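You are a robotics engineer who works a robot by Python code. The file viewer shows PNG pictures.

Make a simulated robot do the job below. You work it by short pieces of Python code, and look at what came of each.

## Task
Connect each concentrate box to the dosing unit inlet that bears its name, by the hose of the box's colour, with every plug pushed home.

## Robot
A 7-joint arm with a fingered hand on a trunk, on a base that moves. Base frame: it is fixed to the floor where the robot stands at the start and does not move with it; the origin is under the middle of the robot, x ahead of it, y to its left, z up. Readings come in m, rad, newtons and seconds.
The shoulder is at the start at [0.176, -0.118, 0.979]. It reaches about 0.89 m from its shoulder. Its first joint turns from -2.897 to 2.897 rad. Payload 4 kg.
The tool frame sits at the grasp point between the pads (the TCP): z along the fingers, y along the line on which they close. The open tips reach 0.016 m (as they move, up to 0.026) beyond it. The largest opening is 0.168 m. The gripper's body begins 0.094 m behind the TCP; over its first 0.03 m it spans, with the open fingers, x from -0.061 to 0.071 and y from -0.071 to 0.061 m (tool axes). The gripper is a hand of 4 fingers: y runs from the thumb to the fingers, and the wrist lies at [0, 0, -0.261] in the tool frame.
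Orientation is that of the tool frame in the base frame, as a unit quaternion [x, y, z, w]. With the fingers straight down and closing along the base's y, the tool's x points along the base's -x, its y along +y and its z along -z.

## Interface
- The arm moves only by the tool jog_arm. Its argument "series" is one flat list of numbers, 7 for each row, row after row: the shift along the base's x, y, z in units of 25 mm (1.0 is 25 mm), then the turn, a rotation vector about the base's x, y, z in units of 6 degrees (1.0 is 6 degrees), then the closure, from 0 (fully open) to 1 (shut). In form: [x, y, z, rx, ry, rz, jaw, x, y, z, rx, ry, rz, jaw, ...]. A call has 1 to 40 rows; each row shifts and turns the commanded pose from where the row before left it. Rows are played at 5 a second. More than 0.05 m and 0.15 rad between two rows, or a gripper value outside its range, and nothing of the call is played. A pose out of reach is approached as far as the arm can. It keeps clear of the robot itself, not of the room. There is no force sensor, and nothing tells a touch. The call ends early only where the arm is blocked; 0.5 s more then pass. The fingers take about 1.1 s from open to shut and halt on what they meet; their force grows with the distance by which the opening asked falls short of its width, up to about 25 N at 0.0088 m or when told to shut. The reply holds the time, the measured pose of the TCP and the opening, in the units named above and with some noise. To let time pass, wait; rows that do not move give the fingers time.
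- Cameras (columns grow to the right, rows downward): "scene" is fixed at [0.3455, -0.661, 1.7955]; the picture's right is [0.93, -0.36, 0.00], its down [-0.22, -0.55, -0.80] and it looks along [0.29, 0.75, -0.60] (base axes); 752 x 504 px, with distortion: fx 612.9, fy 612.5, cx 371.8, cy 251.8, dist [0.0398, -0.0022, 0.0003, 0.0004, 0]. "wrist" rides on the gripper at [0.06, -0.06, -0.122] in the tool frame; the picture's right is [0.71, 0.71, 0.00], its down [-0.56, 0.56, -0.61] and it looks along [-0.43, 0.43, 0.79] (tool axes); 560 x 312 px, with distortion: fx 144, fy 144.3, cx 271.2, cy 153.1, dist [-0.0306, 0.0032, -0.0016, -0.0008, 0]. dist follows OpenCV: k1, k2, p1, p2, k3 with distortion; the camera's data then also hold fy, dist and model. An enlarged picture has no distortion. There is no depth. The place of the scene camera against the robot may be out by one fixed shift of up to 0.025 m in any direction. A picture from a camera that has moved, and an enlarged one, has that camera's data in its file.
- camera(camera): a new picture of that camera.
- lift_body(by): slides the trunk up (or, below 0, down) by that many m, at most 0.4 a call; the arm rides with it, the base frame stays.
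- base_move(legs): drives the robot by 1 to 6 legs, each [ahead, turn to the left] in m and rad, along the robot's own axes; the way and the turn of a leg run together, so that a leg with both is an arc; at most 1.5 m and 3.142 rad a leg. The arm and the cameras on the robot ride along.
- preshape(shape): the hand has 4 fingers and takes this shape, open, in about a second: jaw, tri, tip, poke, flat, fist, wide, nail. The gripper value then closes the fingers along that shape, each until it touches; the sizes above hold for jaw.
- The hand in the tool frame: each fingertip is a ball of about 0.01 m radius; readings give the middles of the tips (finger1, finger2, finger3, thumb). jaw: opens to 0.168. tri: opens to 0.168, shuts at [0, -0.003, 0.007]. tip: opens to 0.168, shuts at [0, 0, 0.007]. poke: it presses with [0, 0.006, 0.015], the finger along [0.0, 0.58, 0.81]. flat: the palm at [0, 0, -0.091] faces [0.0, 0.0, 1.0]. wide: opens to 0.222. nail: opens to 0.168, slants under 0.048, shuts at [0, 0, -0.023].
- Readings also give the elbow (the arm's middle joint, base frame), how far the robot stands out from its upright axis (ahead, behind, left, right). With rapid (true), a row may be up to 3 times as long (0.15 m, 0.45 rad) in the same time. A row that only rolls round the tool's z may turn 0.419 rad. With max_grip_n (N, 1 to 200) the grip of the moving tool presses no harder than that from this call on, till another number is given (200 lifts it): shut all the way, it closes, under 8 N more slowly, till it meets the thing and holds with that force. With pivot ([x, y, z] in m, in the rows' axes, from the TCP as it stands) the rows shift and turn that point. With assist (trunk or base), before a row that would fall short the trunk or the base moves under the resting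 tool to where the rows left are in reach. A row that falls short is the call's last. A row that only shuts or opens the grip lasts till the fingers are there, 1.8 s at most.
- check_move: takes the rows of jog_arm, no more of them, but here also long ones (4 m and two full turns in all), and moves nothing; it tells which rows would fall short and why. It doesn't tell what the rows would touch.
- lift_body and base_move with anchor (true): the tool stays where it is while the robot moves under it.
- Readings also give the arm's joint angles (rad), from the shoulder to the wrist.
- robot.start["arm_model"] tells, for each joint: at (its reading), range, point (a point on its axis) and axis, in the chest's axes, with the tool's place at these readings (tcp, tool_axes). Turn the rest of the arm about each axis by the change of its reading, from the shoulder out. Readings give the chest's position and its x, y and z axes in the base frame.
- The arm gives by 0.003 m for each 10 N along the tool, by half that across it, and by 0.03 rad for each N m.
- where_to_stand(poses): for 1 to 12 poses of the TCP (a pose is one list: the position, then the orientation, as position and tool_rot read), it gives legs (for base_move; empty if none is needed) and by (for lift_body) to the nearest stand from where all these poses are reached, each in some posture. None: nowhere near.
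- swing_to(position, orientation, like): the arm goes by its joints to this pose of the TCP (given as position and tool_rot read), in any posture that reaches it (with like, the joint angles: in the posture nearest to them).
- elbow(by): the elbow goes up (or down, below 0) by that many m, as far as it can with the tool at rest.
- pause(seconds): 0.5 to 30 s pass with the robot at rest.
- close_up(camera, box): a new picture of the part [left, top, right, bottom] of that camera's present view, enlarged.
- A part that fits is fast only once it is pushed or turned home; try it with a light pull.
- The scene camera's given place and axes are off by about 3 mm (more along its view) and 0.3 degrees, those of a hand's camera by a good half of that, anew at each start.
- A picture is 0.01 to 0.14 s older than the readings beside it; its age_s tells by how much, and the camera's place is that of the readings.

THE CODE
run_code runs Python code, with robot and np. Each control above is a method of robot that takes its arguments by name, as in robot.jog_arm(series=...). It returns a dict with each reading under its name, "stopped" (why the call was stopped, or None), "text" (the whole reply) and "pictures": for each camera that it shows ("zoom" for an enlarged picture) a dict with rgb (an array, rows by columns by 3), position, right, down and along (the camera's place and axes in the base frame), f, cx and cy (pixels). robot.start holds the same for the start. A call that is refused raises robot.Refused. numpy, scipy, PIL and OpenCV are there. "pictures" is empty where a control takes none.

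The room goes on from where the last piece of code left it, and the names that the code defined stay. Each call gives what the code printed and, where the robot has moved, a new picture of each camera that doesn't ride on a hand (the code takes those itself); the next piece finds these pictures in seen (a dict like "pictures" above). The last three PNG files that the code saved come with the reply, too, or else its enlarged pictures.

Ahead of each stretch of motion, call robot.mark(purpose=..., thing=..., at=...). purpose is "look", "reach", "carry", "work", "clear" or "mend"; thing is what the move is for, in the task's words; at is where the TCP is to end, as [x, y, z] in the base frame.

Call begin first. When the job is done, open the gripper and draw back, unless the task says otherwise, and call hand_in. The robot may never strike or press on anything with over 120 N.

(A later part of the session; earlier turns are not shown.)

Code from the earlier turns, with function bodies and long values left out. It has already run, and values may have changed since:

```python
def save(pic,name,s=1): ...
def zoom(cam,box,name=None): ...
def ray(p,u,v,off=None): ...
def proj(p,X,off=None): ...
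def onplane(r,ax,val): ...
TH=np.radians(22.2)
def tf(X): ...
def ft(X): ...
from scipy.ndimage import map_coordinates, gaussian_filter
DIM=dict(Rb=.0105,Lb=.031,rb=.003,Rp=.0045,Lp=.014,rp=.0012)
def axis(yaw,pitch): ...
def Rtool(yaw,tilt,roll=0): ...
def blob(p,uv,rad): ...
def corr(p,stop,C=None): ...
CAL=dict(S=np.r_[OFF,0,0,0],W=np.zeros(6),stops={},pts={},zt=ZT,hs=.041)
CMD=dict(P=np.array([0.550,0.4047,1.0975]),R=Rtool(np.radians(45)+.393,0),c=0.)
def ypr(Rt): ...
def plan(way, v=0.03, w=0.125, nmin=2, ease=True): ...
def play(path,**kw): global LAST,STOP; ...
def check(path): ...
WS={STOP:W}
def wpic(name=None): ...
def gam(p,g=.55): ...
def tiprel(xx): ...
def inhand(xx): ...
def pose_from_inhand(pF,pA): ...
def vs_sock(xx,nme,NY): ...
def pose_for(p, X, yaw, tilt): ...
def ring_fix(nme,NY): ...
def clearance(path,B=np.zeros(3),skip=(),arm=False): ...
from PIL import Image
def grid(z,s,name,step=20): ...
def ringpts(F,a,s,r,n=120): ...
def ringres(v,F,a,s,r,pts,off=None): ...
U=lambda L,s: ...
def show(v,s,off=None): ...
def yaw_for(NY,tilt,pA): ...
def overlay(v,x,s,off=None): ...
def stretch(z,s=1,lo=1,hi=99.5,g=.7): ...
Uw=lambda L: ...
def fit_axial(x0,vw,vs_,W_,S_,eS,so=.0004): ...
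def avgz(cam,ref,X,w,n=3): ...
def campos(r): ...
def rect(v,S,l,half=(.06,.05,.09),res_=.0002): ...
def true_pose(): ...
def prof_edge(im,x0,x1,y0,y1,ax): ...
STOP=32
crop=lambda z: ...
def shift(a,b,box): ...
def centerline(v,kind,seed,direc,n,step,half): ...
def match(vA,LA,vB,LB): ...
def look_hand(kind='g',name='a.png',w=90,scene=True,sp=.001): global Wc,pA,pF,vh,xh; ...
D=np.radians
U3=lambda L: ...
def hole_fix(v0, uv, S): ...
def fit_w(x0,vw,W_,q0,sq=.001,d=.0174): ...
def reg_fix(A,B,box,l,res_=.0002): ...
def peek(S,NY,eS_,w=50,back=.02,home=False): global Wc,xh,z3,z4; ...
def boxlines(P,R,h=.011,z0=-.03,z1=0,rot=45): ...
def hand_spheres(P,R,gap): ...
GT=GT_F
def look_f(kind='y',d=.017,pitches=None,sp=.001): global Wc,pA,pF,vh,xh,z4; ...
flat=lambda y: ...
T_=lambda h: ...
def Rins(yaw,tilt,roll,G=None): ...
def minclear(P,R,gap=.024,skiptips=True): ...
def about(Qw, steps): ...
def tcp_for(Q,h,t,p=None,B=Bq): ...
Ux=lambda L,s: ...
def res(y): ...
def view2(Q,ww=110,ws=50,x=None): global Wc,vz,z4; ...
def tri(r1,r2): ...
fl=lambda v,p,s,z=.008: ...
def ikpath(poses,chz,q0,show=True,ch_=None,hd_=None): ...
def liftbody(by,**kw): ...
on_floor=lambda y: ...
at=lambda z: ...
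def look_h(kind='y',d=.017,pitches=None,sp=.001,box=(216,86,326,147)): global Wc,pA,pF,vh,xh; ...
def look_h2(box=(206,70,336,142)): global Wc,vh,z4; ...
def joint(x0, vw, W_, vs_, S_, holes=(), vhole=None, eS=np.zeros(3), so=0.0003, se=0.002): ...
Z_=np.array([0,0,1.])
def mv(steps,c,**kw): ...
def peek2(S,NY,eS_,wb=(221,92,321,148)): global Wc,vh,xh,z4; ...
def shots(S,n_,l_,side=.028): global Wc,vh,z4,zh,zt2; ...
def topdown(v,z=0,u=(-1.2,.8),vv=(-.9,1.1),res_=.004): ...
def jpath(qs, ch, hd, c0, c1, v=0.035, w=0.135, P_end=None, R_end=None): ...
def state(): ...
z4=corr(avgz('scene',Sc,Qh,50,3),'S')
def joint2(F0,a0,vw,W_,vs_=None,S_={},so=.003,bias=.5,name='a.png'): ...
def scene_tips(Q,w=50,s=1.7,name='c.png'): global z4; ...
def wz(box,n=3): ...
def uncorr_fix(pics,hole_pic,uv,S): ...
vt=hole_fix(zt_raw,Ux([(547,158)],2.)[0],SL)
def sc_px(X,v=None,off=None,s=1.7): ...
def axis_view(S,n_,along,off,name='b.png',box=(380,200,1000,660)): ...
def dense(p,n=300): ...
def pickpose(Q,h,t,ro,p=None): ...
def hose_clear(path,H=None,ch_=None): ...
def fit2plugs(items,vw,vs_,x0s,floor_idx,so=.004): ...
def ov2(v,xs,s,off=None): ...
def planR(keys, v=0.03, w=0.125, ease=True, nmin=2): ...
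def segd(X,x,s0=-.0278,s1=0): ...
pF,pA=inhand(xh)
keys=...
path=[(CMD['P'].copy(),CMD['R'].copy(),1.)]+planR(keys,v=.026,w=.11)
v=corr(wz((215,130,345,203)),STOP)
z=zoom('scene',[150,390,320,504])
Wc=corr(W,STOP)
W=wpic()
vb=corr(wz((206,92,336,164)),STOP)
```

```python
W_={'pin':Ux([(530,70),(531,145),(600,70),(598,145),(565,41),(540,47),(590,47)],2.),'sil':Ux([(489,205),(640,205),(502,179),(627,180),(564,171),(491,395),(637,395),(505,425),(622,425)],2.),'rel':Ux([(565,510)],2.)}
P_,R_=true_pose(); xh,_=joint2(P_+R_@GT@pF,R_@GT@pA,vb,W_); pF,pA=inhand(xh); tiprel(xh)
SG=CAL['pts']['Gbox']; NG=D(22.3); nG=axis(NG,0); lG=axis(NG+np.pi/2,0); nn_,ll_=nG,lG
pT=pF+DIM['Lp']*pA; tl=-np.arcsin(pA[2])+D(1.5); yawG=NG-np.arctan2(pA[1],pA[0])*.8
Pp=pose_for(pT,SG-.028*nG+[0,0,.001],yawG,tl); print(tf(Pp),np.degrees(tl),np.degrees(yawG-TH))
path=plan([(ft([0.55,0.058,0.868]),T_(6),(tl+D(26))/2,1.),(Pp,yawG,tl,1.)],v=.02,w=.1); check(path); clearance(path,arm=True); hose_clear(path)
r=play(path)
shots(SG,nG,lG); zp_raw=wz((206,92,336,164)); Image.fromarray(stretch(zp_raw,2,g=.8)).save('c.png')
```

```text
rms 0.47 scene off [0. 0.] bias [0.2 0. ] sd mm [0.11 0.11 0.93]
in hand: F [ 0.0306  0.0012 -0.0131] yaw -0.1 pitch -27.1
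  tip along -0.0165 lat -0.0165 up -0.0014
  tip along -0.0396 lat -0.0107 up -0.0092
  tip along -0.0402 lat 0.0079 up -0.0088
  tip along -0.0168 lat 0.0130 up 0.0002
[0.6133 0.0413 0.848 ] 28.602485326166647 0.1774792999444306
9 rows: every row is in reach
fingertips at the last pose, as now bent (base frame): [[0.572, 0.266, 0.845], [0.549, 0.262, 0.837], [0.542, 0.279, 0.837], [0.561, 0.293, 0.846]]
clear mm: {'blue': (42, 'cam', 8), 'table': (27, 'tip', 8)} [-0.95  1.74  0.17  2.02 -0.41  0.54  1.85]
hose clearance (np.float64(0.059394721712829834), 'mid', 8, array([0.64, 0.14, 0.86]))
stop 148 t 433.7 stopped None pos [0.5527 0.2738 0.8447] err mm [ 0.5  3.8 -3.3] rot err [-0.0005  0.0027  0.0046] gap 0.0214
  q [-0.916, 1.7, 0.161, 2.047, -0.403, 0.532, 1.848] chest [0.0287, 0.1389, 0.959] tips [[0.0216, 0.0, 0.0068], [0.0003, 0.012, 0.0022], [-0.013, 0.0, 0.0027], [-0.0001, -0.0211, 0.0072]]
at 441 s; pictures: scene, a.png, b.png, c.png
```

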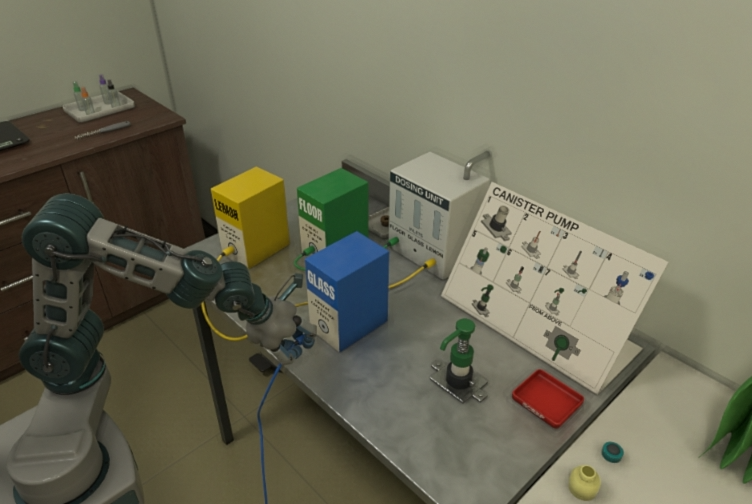

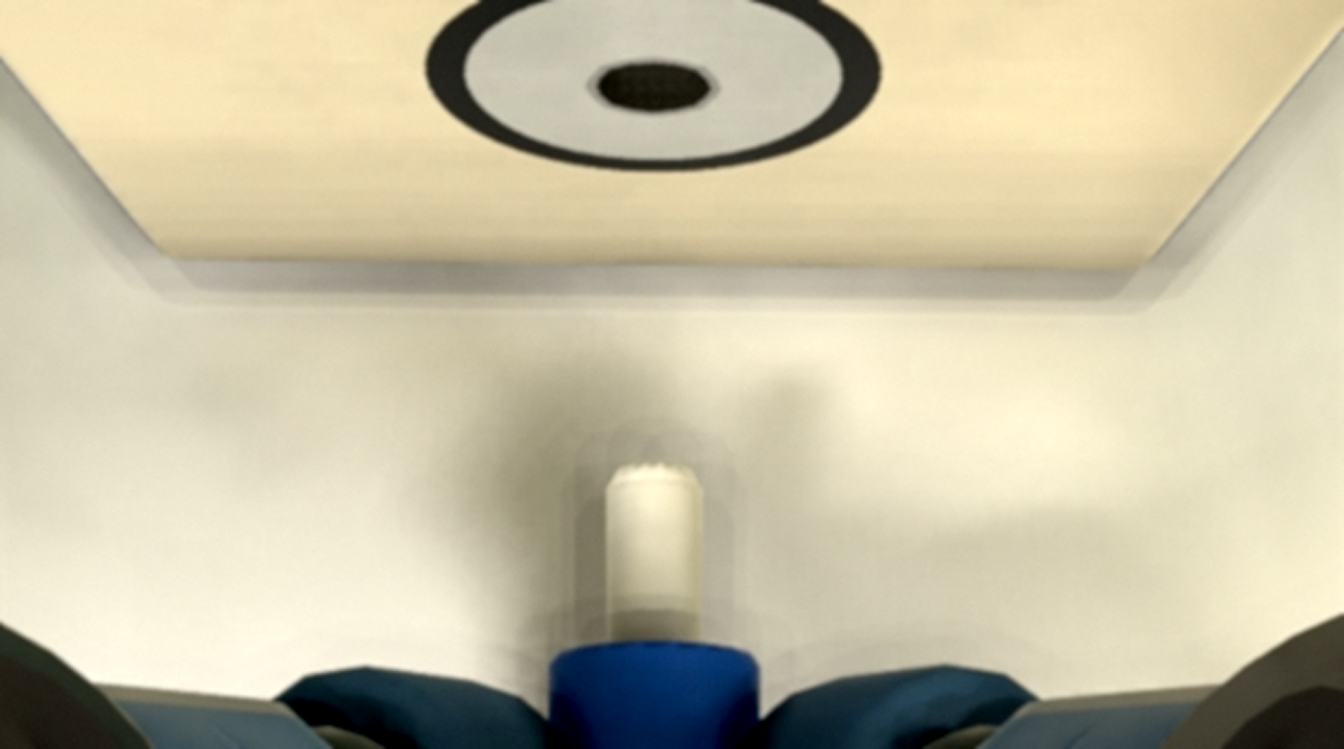

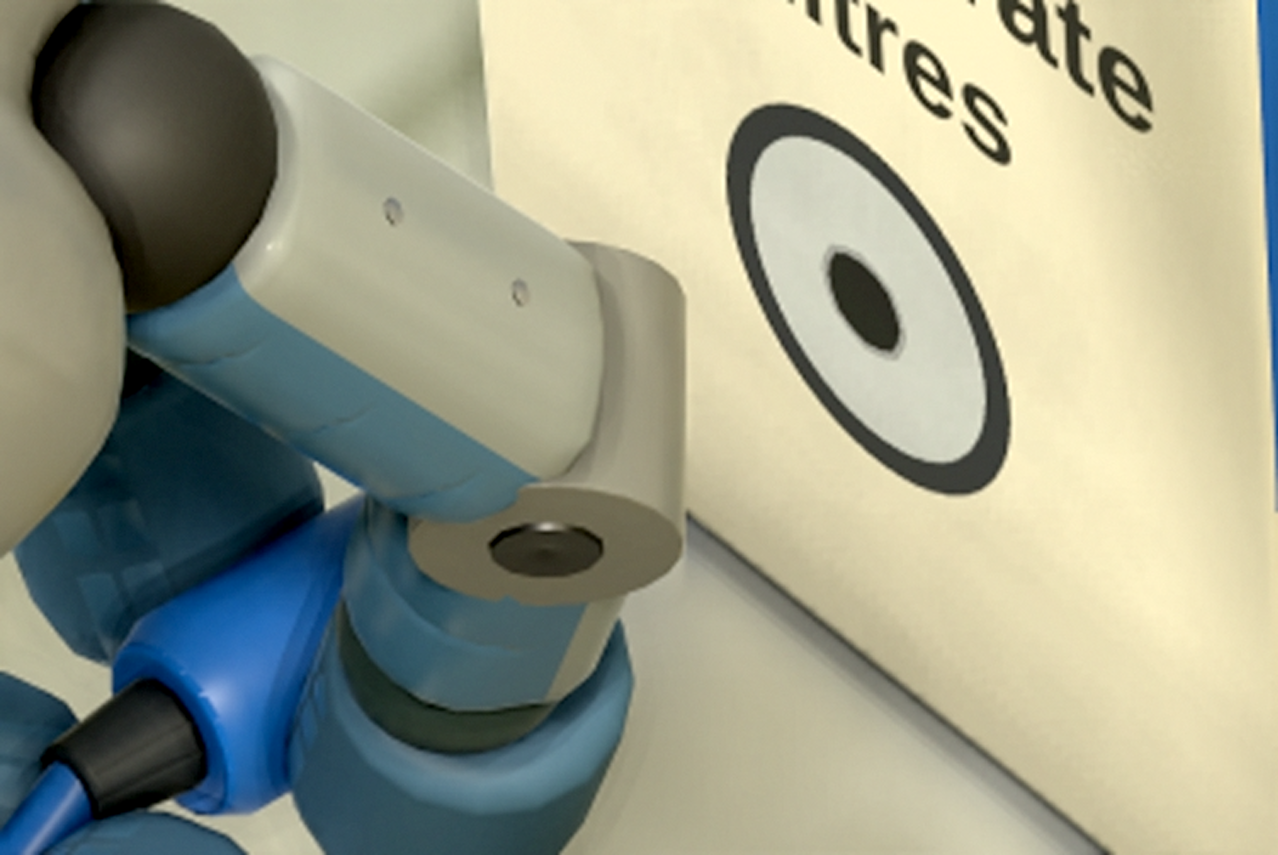

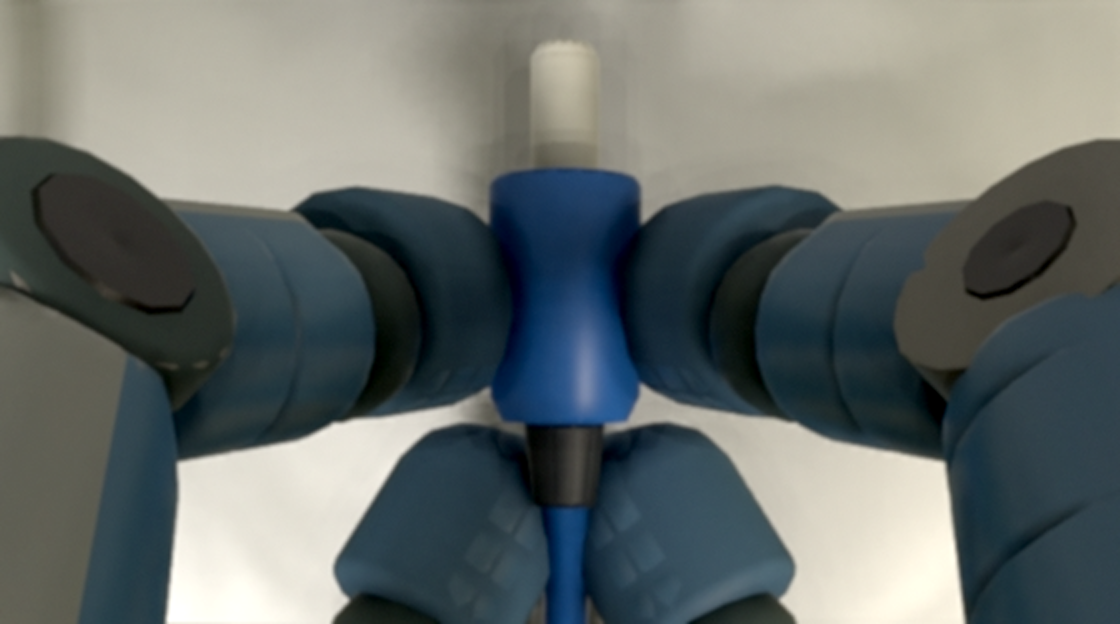

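```python
ring_fix('Gbox',NG); print(CAL['stops'][STOP]*1e3)
vp=corr(zp_raw,STOP)
hs=Ux([(865,301)],1.7)[0]; hb,_=blob(z4,hs,20); o,d=ray(z4,*hb); eG=(SG-o)-d*((SG-o)@d); print(hb,proj(z4,SG),eG*1e3)
def shifted(v,e): 
    q=dict(v); q['position']=np.array(v['position'])+e; return q
zs=shifted(z4,eG)
W_={'pin':Ux([(531,70),(533,145),(600,70),(598,145),(565,41),(541,47),(590,47)],2.),'sil':Ux([(490,205),(641,205),(503,176),(628,177),(565,168),(492,392),(638,392),(506,421),(623,421)],2.),'rel':Ux([(566,507)],2.)}
S_={'sil':Ux([(360,494),(325,512),(240,560),(150,613),(120,650),(113,680),(225,814),(255,812),(286,794),(190,808)],1.7),
    'base':Ux([(148,679),(180,702),(202,745),(205,772)],1.7),'rel':Ux([(48,752)],1.7)}
xh=pose_from_inhand(pF,pA); vs_sock(xh,'Gbox',NG)
xj,off=joint2(xh[:3],axis(*xh[3:5]),vp,W_,zs,S_,so=.0002)
vs_sock(xj,'Gbox',NG); inhand(xj); tiprel(xj)
Image.fromarray(overlay(zs,xj,1.7,off)).save('b.png')
z=zoom('scene',[250,240,370,360]); save(gam(z,.7),'c.png',2)
```

```text
ring [1.3 2.6 0.2] 178
[-1.0887 -2.4869 -0.8141  0.      0.      0.    ]
[507.6955 177.3532] [506.9471 177.2988] [-0.0961  0.0367  0.0108]
tip vs socket mm: along -29.8 left -0.4 up 2.5 | yaw 0.3 pitch 1.4
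rms 0.75 scene off [ 0.1 -0. ] bias [ 0.3 -0.2] sd mm [0.1  0.11 0.36]
tip vs socket mm: along -29.6 left -0.4 up -0.1 | yaw -0.0 pitch -0.9
in hand: F [ 0.0297  0.0012 -0.015 ] yaw -0.4 pitch -29.4
  tip along -0.0165 lat -0.0166 up 0.0000
  tip along -0.0393 lat -0.0102 up -0.0075
  tip along -0.0400 lat 0.0077 up -0.0083
  tip along -0.0169 lat 0.0137 up -0.0005
at 441 s; pictures: a.png, b.png, c.png
```

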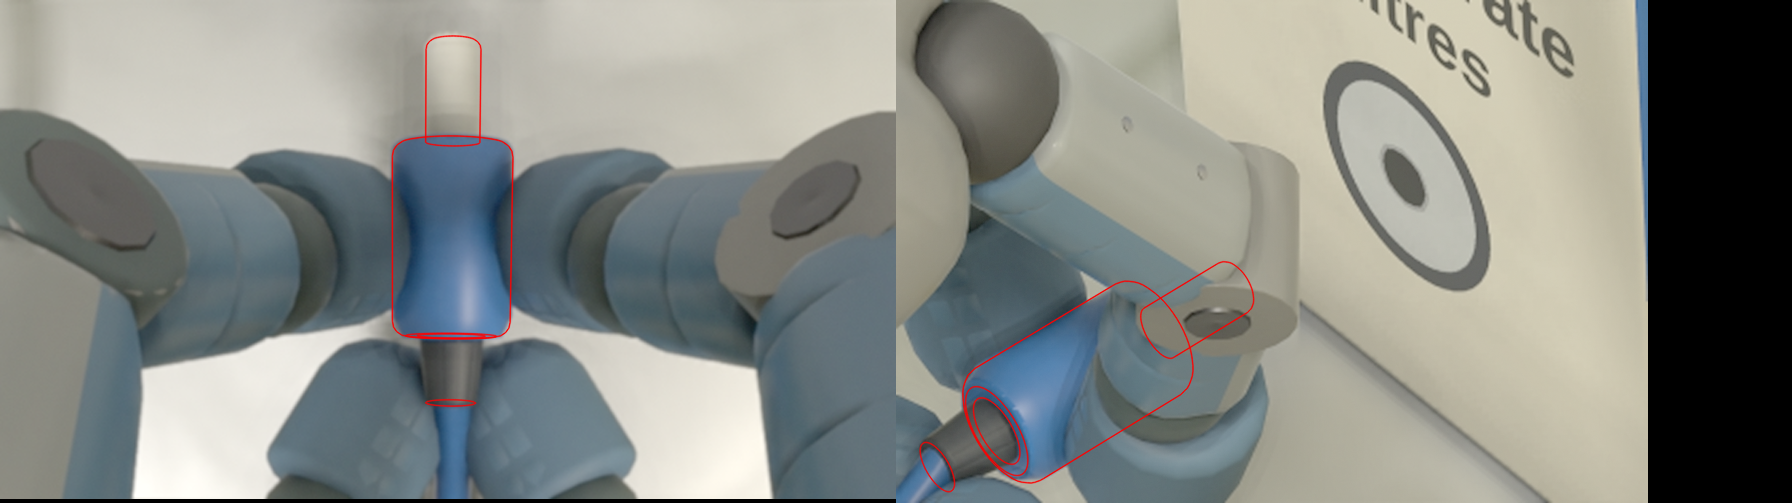

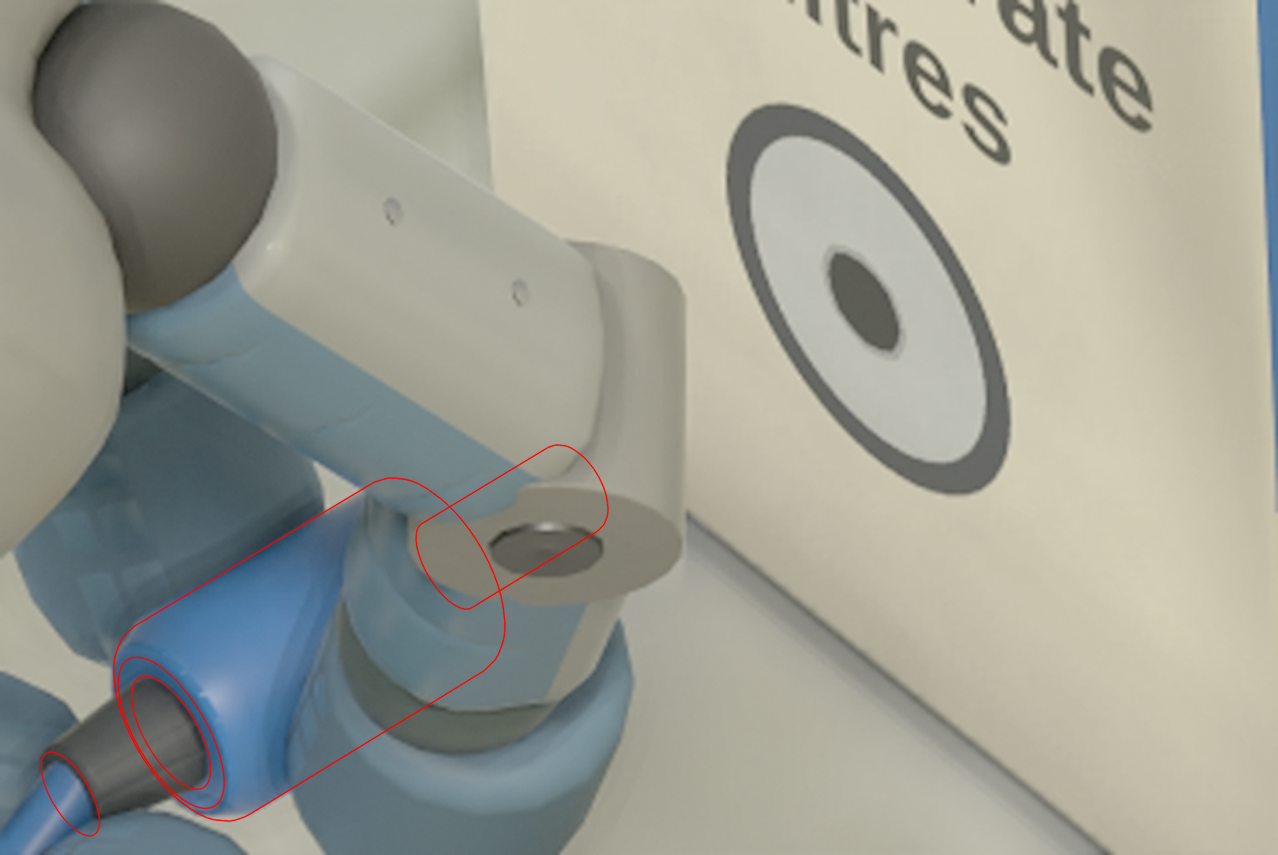

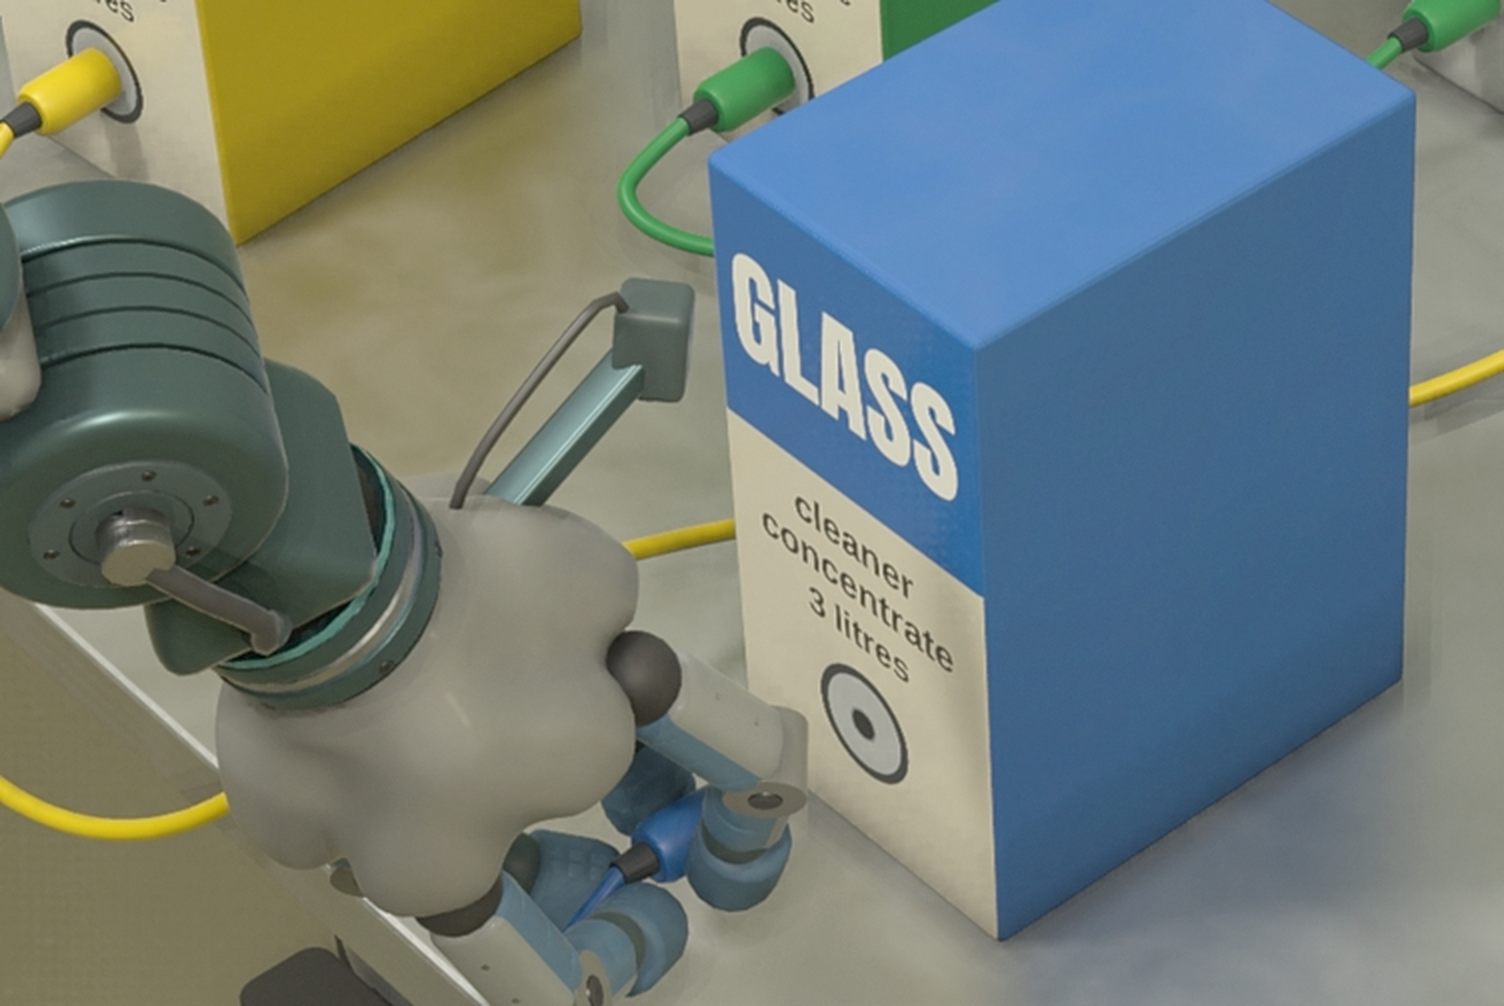

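```python
pF,pA=inhand(xj); Qg=pF-.0167*pA
for t in (29.5,32,34):
    R=Rtool(NG,D(t)); P=SG-.0167*nG-R@GT@Qg
    print(t,[(nm,round(float(-(X-SG)@nG-r_)*1e3,1)) for nm,X,r_ in hand_spheres(P,R,.024) if -(X-SG)@nG-r_<.015])
robot.mark(purpose='work',thing='push the blue plug into the GLASS box',at=[float(v) for v in CMD['P']+.044*nG])
Tt=xj[:3]+DIM['Lp']*axis(*xj[3:5]); P_,R_=true_pose(); Tc=Tt-(P_-CMD['P'])
h0=np.degrees(ypr(CMD['R'])[0]-TH); t0=np.degrees(ypr(CMD['R'])[1])
st=[(a*1e-3*nG+l*1e-3*lG+z*1e-3*Z_,h0,t0+dt,1.) for a,l,z,dt in [(7,.2,.2,.5),(15,.4,.5,1.1),(22,.4,.6,1.5),(25.5,.4,.6,1.6)]]
play(about(Tc,st))
shots(SG,nG,lG); zp_raw=wz((206,92,336,164)); zt_raw=avgz('wrist',corr(WS[STOP],STOP),SG-.003*nG,40,3); Image.fromarray(stretch(zt_raw,2,g=.9)).save('c.png')
axis_view(SG,nG,-4,eG,box=(330,230,1010,720))
```

```text
in hand: F [ 0.0297  0.0012 -0.015 ] yaw -0.4 pitch -29.4
29.5 [('tip', 5.2), ('tip', 5.2), ('mid', 0.5), ('mid', 0.5), ('cam', 1.5)]
32 [('tip', 5.2), ('tip', 5.2), ('mid', 2.8), ('mid', 2.8), ('cam', 8.5)]
34 [('tip', 5.2), ('tip', 5.2), ('mid', 4.6), ('mid', 4.6), ('cam', 14.1)]
stop 149 t 442.0 stopped None pos [0.5752 0.2837 0.8433] err mm [-0.5  3.6 -4. ] rot err [ 0.003   0.0076 -0.0017] gap 0.0214
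  q [-0.899, 1.642, 0.208, 2.004, -0.396, 0.497, 1.885] chest [0.0286, 0.1388, 0.959] tips [[0.0216, 0.0, 0.0068], [0.0003, 0.012, 0.0022], [-0.013, 0.0, 0.0027], [-0.0001, -0.0211, 0.0072]]
at 450 s; pictures: scene, a.png, c.png, b.png
```

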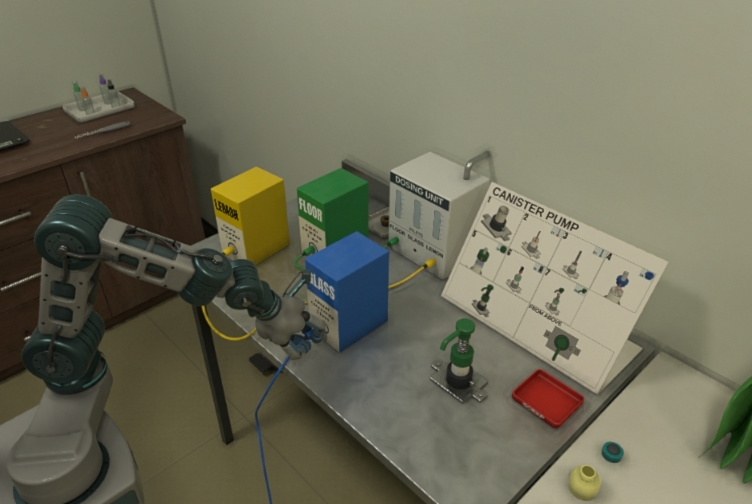

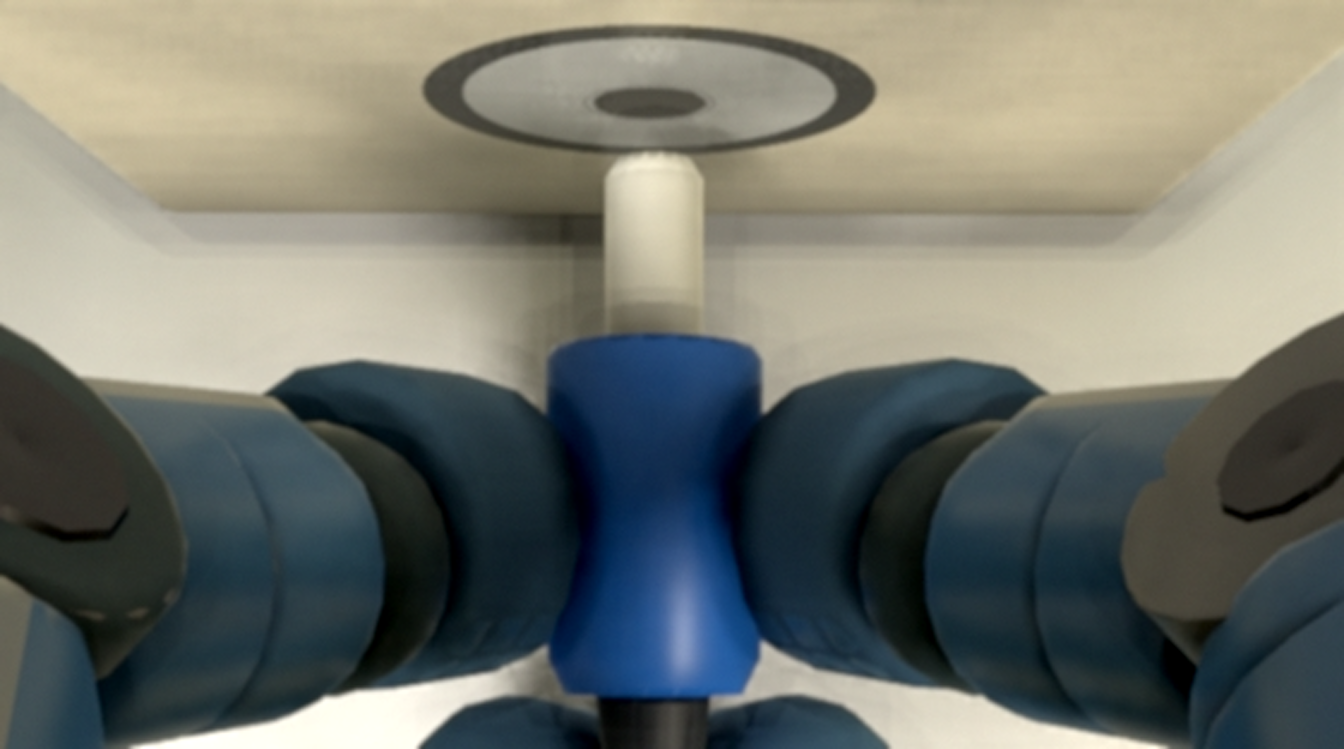

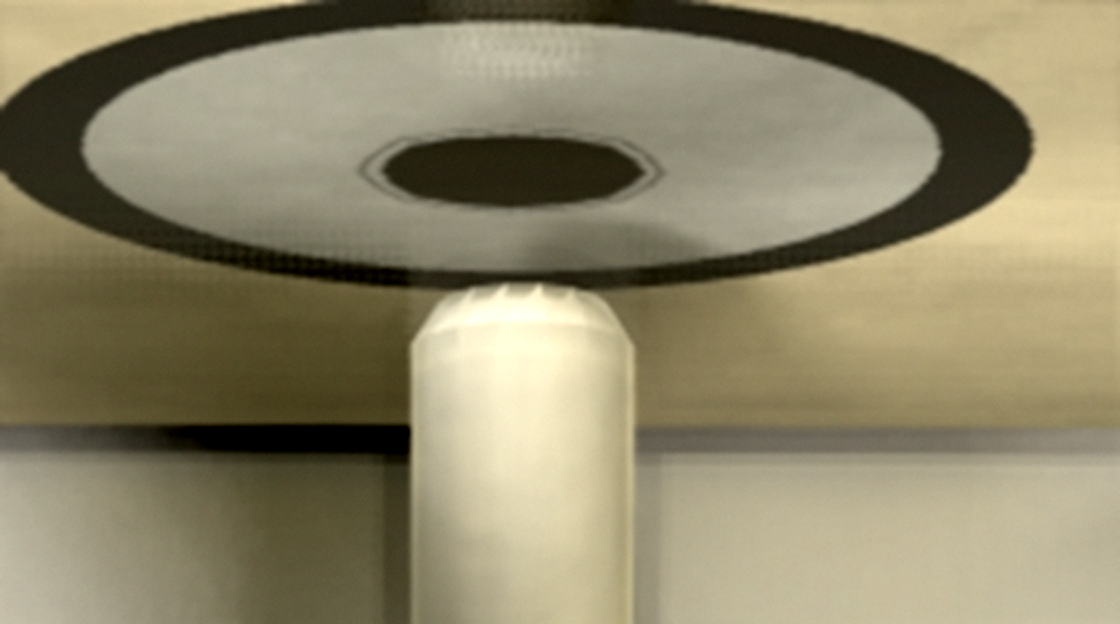

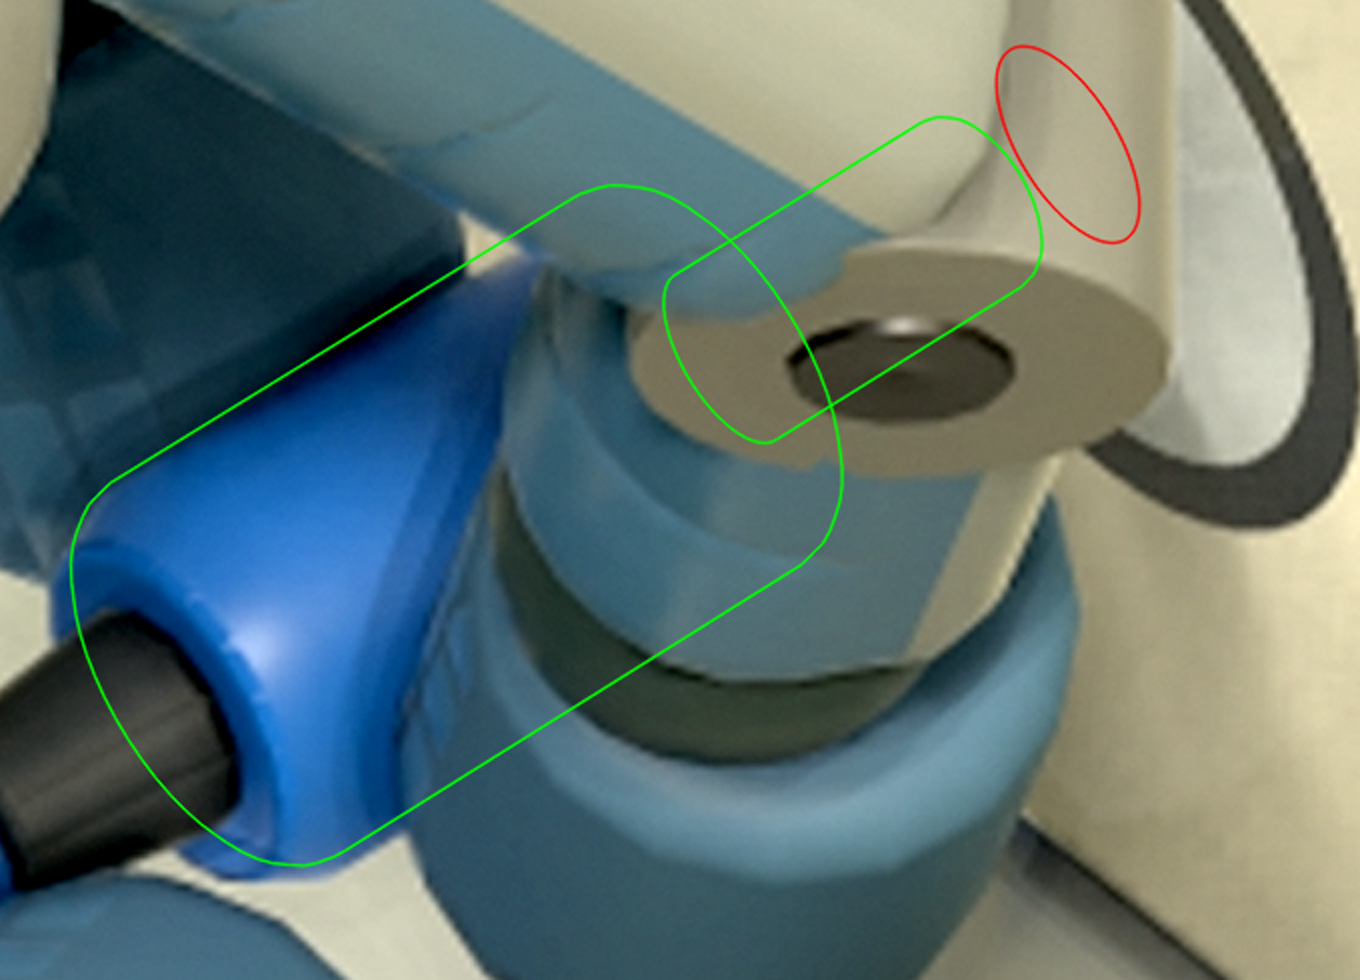

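```python
vt_y=vt
def edges_row(v,y,xs,half=8):
    g=gaussian_filter(np.asarray(v['rgb'],float).mean(2),.6); row=g[y-2:y+3].mean(0); d=np.abs(np.gradient(row)); out=[]
    for x in xs:
        x=int(round(x)); seg=d[x-half:x+half+1]; j=seg.argmax(); j0=max(j-2,0); w=seg[j0:j+3]; out.append(x-half+j0+(w*np.arange(len(w))).sum()/w.sum())
    return np.array(out)
vt=hole_fix(zt_raw,Ux([(513,171.5)],2.)[0],SG)
for nm,v,yp,xp,yr,xr in [('yellow',vt_y,145,(218,327),68,(68,478)),('blue',vt,195,(206,317),74,(41,471))]:
    p=edges_row(v,yp,xp,5); r_=edges_row(v,yr,xr,5); print(nm,p,r_,'ratio',np.diff(p)/np.diff(r_),'f',v['f'])
vp=corr(zp_raw,STOP); zs=shifted(z4,eG)
cv=lambda L:(np.array(L,float)+.5)/2-.5+[330,230]
S_={'sil':Ux(cv([(520,256),(470,280),(380,330),(250,405),(110,490),(60,565),(52,615),(250,880),(340,872),(408,834),(185,862)]),1.7),
    'base':Ux(cv([(130,610),(190,660),(232,735),(240,790)]),1.7)}
xh=pose_from_inhand(pF,pA); vs_sock(xh,'Gbox',NG)
xj,off=joint2(xh[:3],axis(*xh[3:5]),vp,W_,zs,S_,so=.0002)
vs_sock(xj,'Gbox',NG); inhand(xj)
Image.fromarray(overlay(vt,xj,2.)).save('c.png')
Image.fromarray(overlay(zs,xj,1.7,off)).save('b.png')
```

```text
hole fix mm [-0.7 -2.1 -0.4]
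yellow [217.7843 326.9759] [ 67.7528 477.0342] ratio [0.2668] f 2005.3
blue [205.0445 316.8901] [ 40.9908 469.7424] ratio [0.2609] f 2000.9
tip vs socket mm: along -5.0 left -0.4 up -0.2 | yaw -0.4 pitch 0.5
rms 0.72 scene off [ 0.2 -0.1] bias [0.4 0.6] sd mm [0.11 0.11 0.37]
tip vs socket mm: along -4.8 left -0.4 up -0.9 | yaw -0.4 pitch -0.4
in hand: F [ 0.0296  0.0012 -0.0155] yaw -0.4 pitch -30.3
at 450 s; pictures: a.png, c.png, b.png
```

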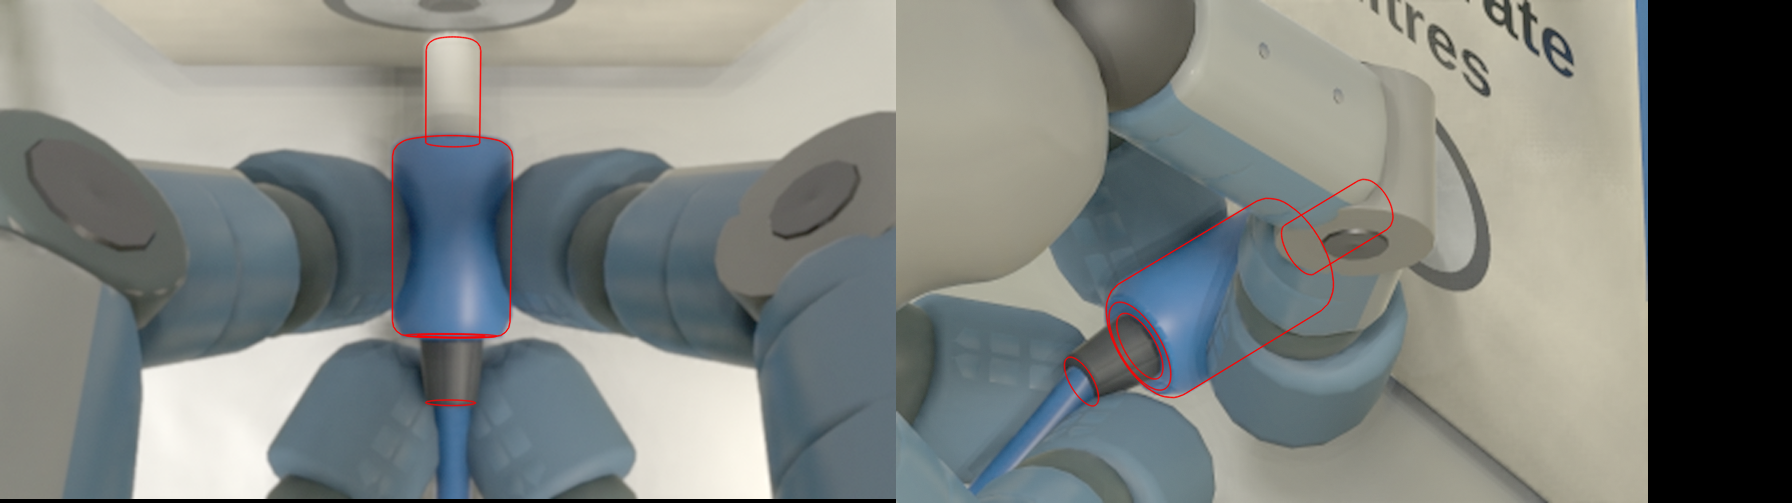

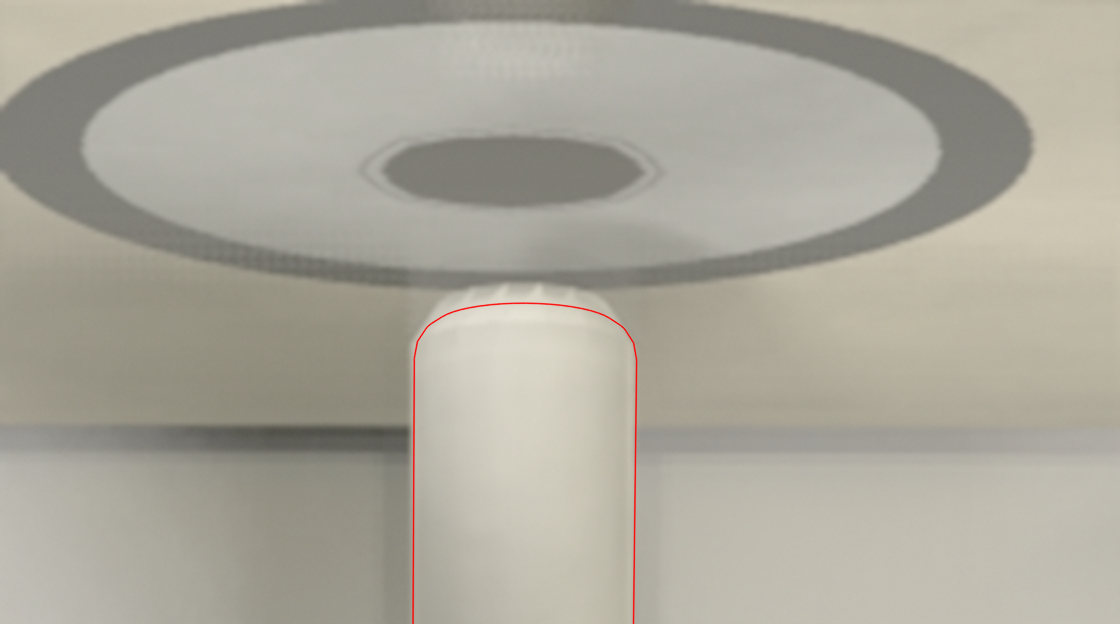

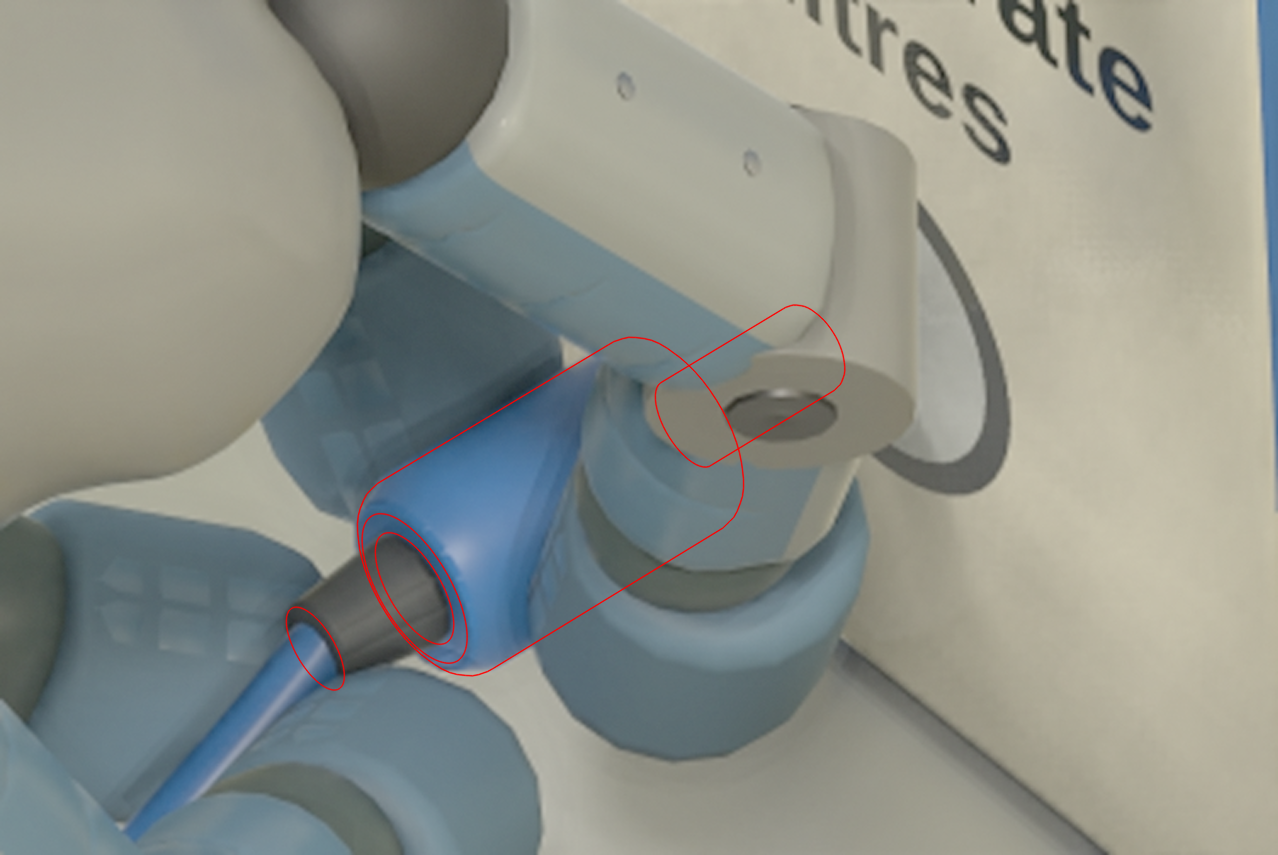

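```python
pF,pA=inhand(xj)
Tt=xj[:3]+DIM['Lp']*axis(*xj[3:5]); P_,R_=true_pose(); Tc=Tt-(P_-CMD['P'])
h0=np.degrees(ypr(CMD['R'])[0]-TH); t0=np.degrees(ypr(CMD['R'])[1])
st=[(a*1e-3*nG+l*1e-3*lG+z*1e-3*Z_,h0+dh,t0+dt,1.) for a,l,z,dh,dt in [(1,.5,1.2,.2,.6),(2.5,.5,1.6,.3,1.),(3.5,.5,1.6,.3,1.)]]
play(about(Tc,st))
shots(SG,nG,lG)
axis_view(SG,nG,-1.3,eG,box=(330,230,1010,720))
```

```text
in hand: F [ 0.0296  0.0012 -0.0155] yaw -0.4 pitch -30.3
stop 150 t 454.0 stopped None pos [0.5783 0.2849 0.8439] err mm [-0.6  3.3 -4.2] rot err [0.0054 0.0039 0.0007] gap 0.0214
  q [-0.895, 1.648, 0.209, 2.009, -0.414, 0.476, 1.88] chest [0.0287, 0.1389, 0.959] tips [[0.0216, 0.0, 0.0068], [0.0003, 0.012, 0.0022], [-0.013, 0.0, 0.0027], [-0.0001, -0.0211, 0.0072]]
at 456 s; pictures: scene, a.png, c.png, b.png
```

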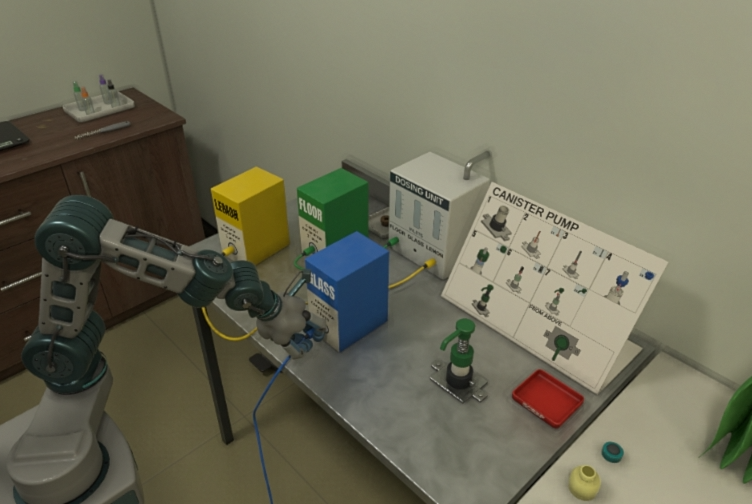

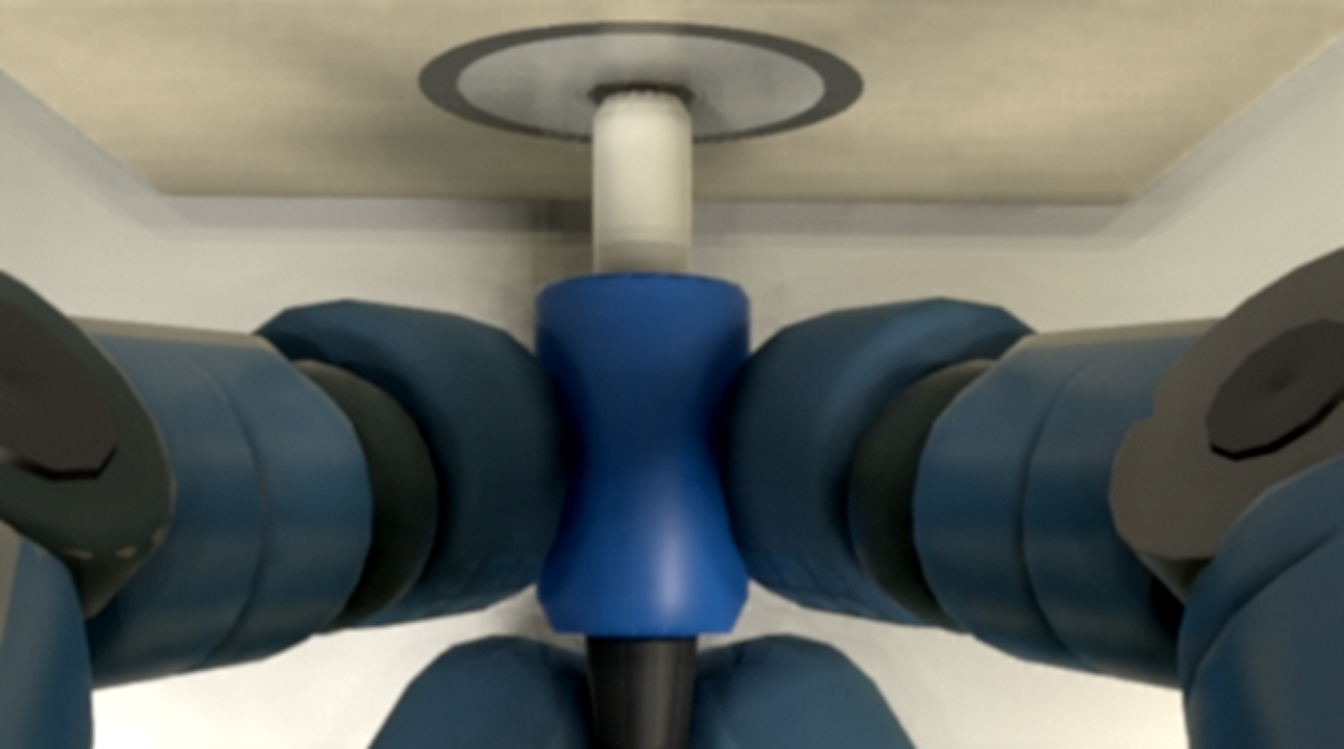

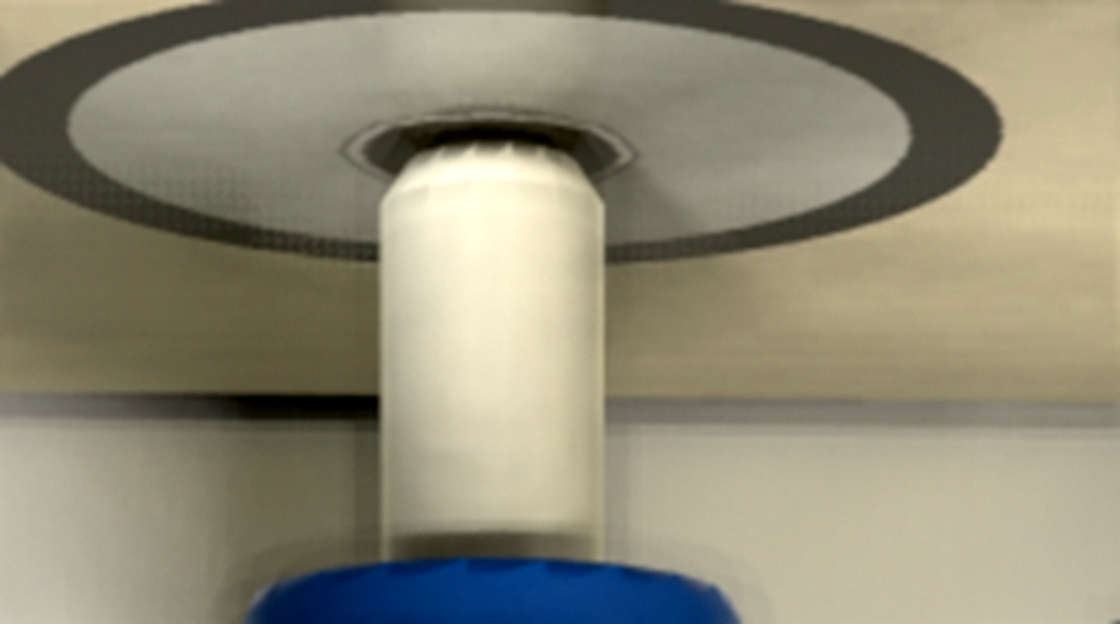

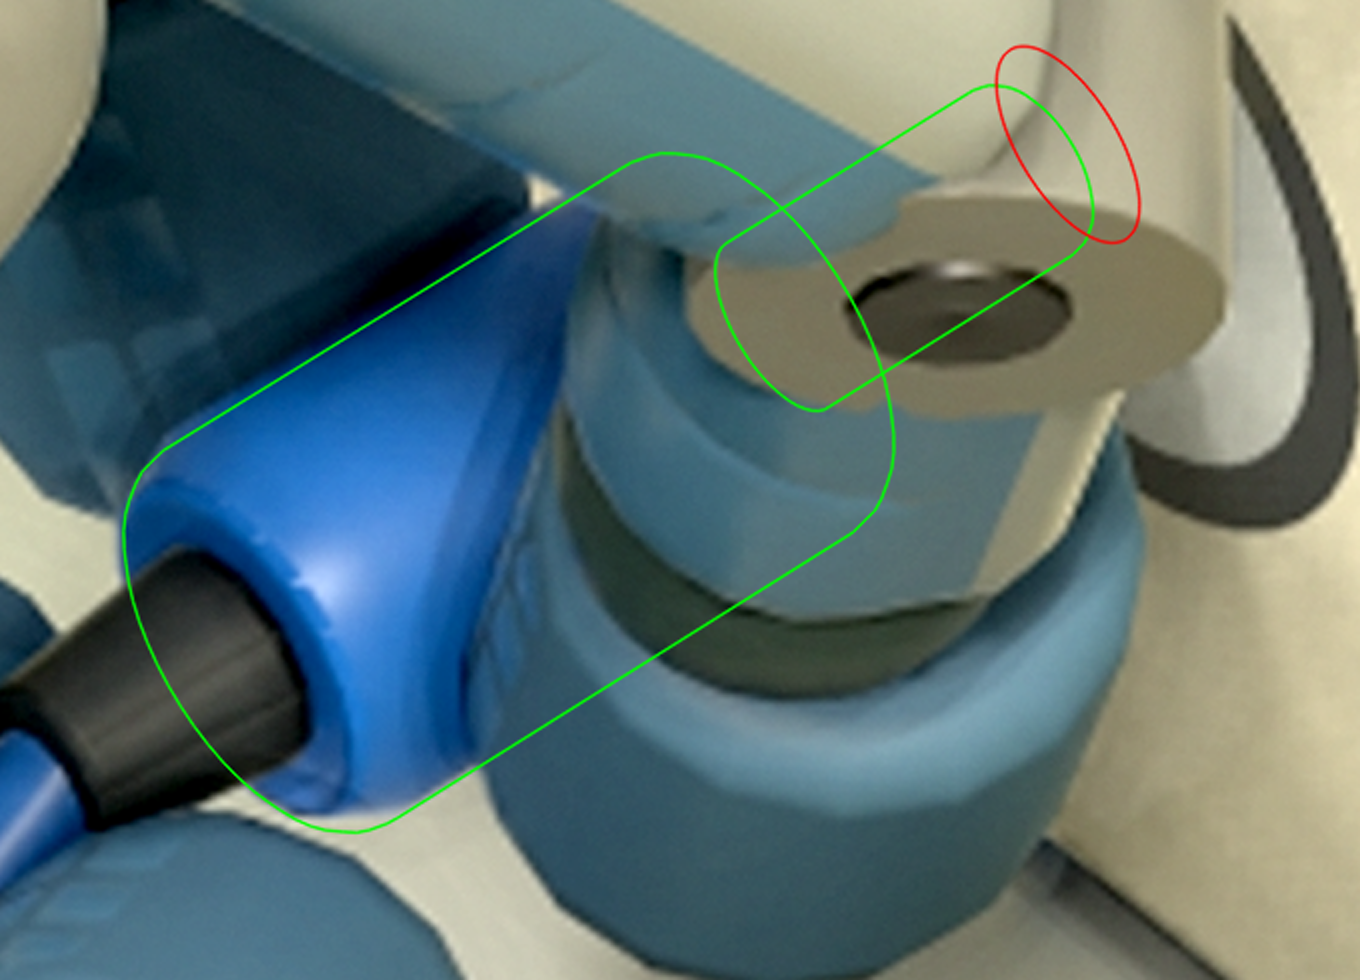

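```python
mv([(1.5,.1,.1),(3.5,.1,.1),(6,.1,.1)],1.)
shots(SG,nG,lG)
axis_view(SG,nG,4.5,eG,box=(330,200,1010,690))
```

```text
stop 151 t 457.1 stopped None pos [0.5829 0.2866 0.8432] err mm [-1.5  2.6 -5. ] rot err [ 0.0032  0.009  -0.0034] gap 0.0209
  q [-0.892, 1.628, 0.22, 1.993, -0.405, 0.482, 1.892] chest [0.0285, 0.1387, 0.959] tips [[0.0216, 0.0, 0.0068], [0.0003, 0.012, 0.0022], [-0.0121, -0.0003, 0.0026], [-0.0001, -0.0211, 0.0072]]
at 458 s; pictures: scene, a.png, c.png, b.png
```

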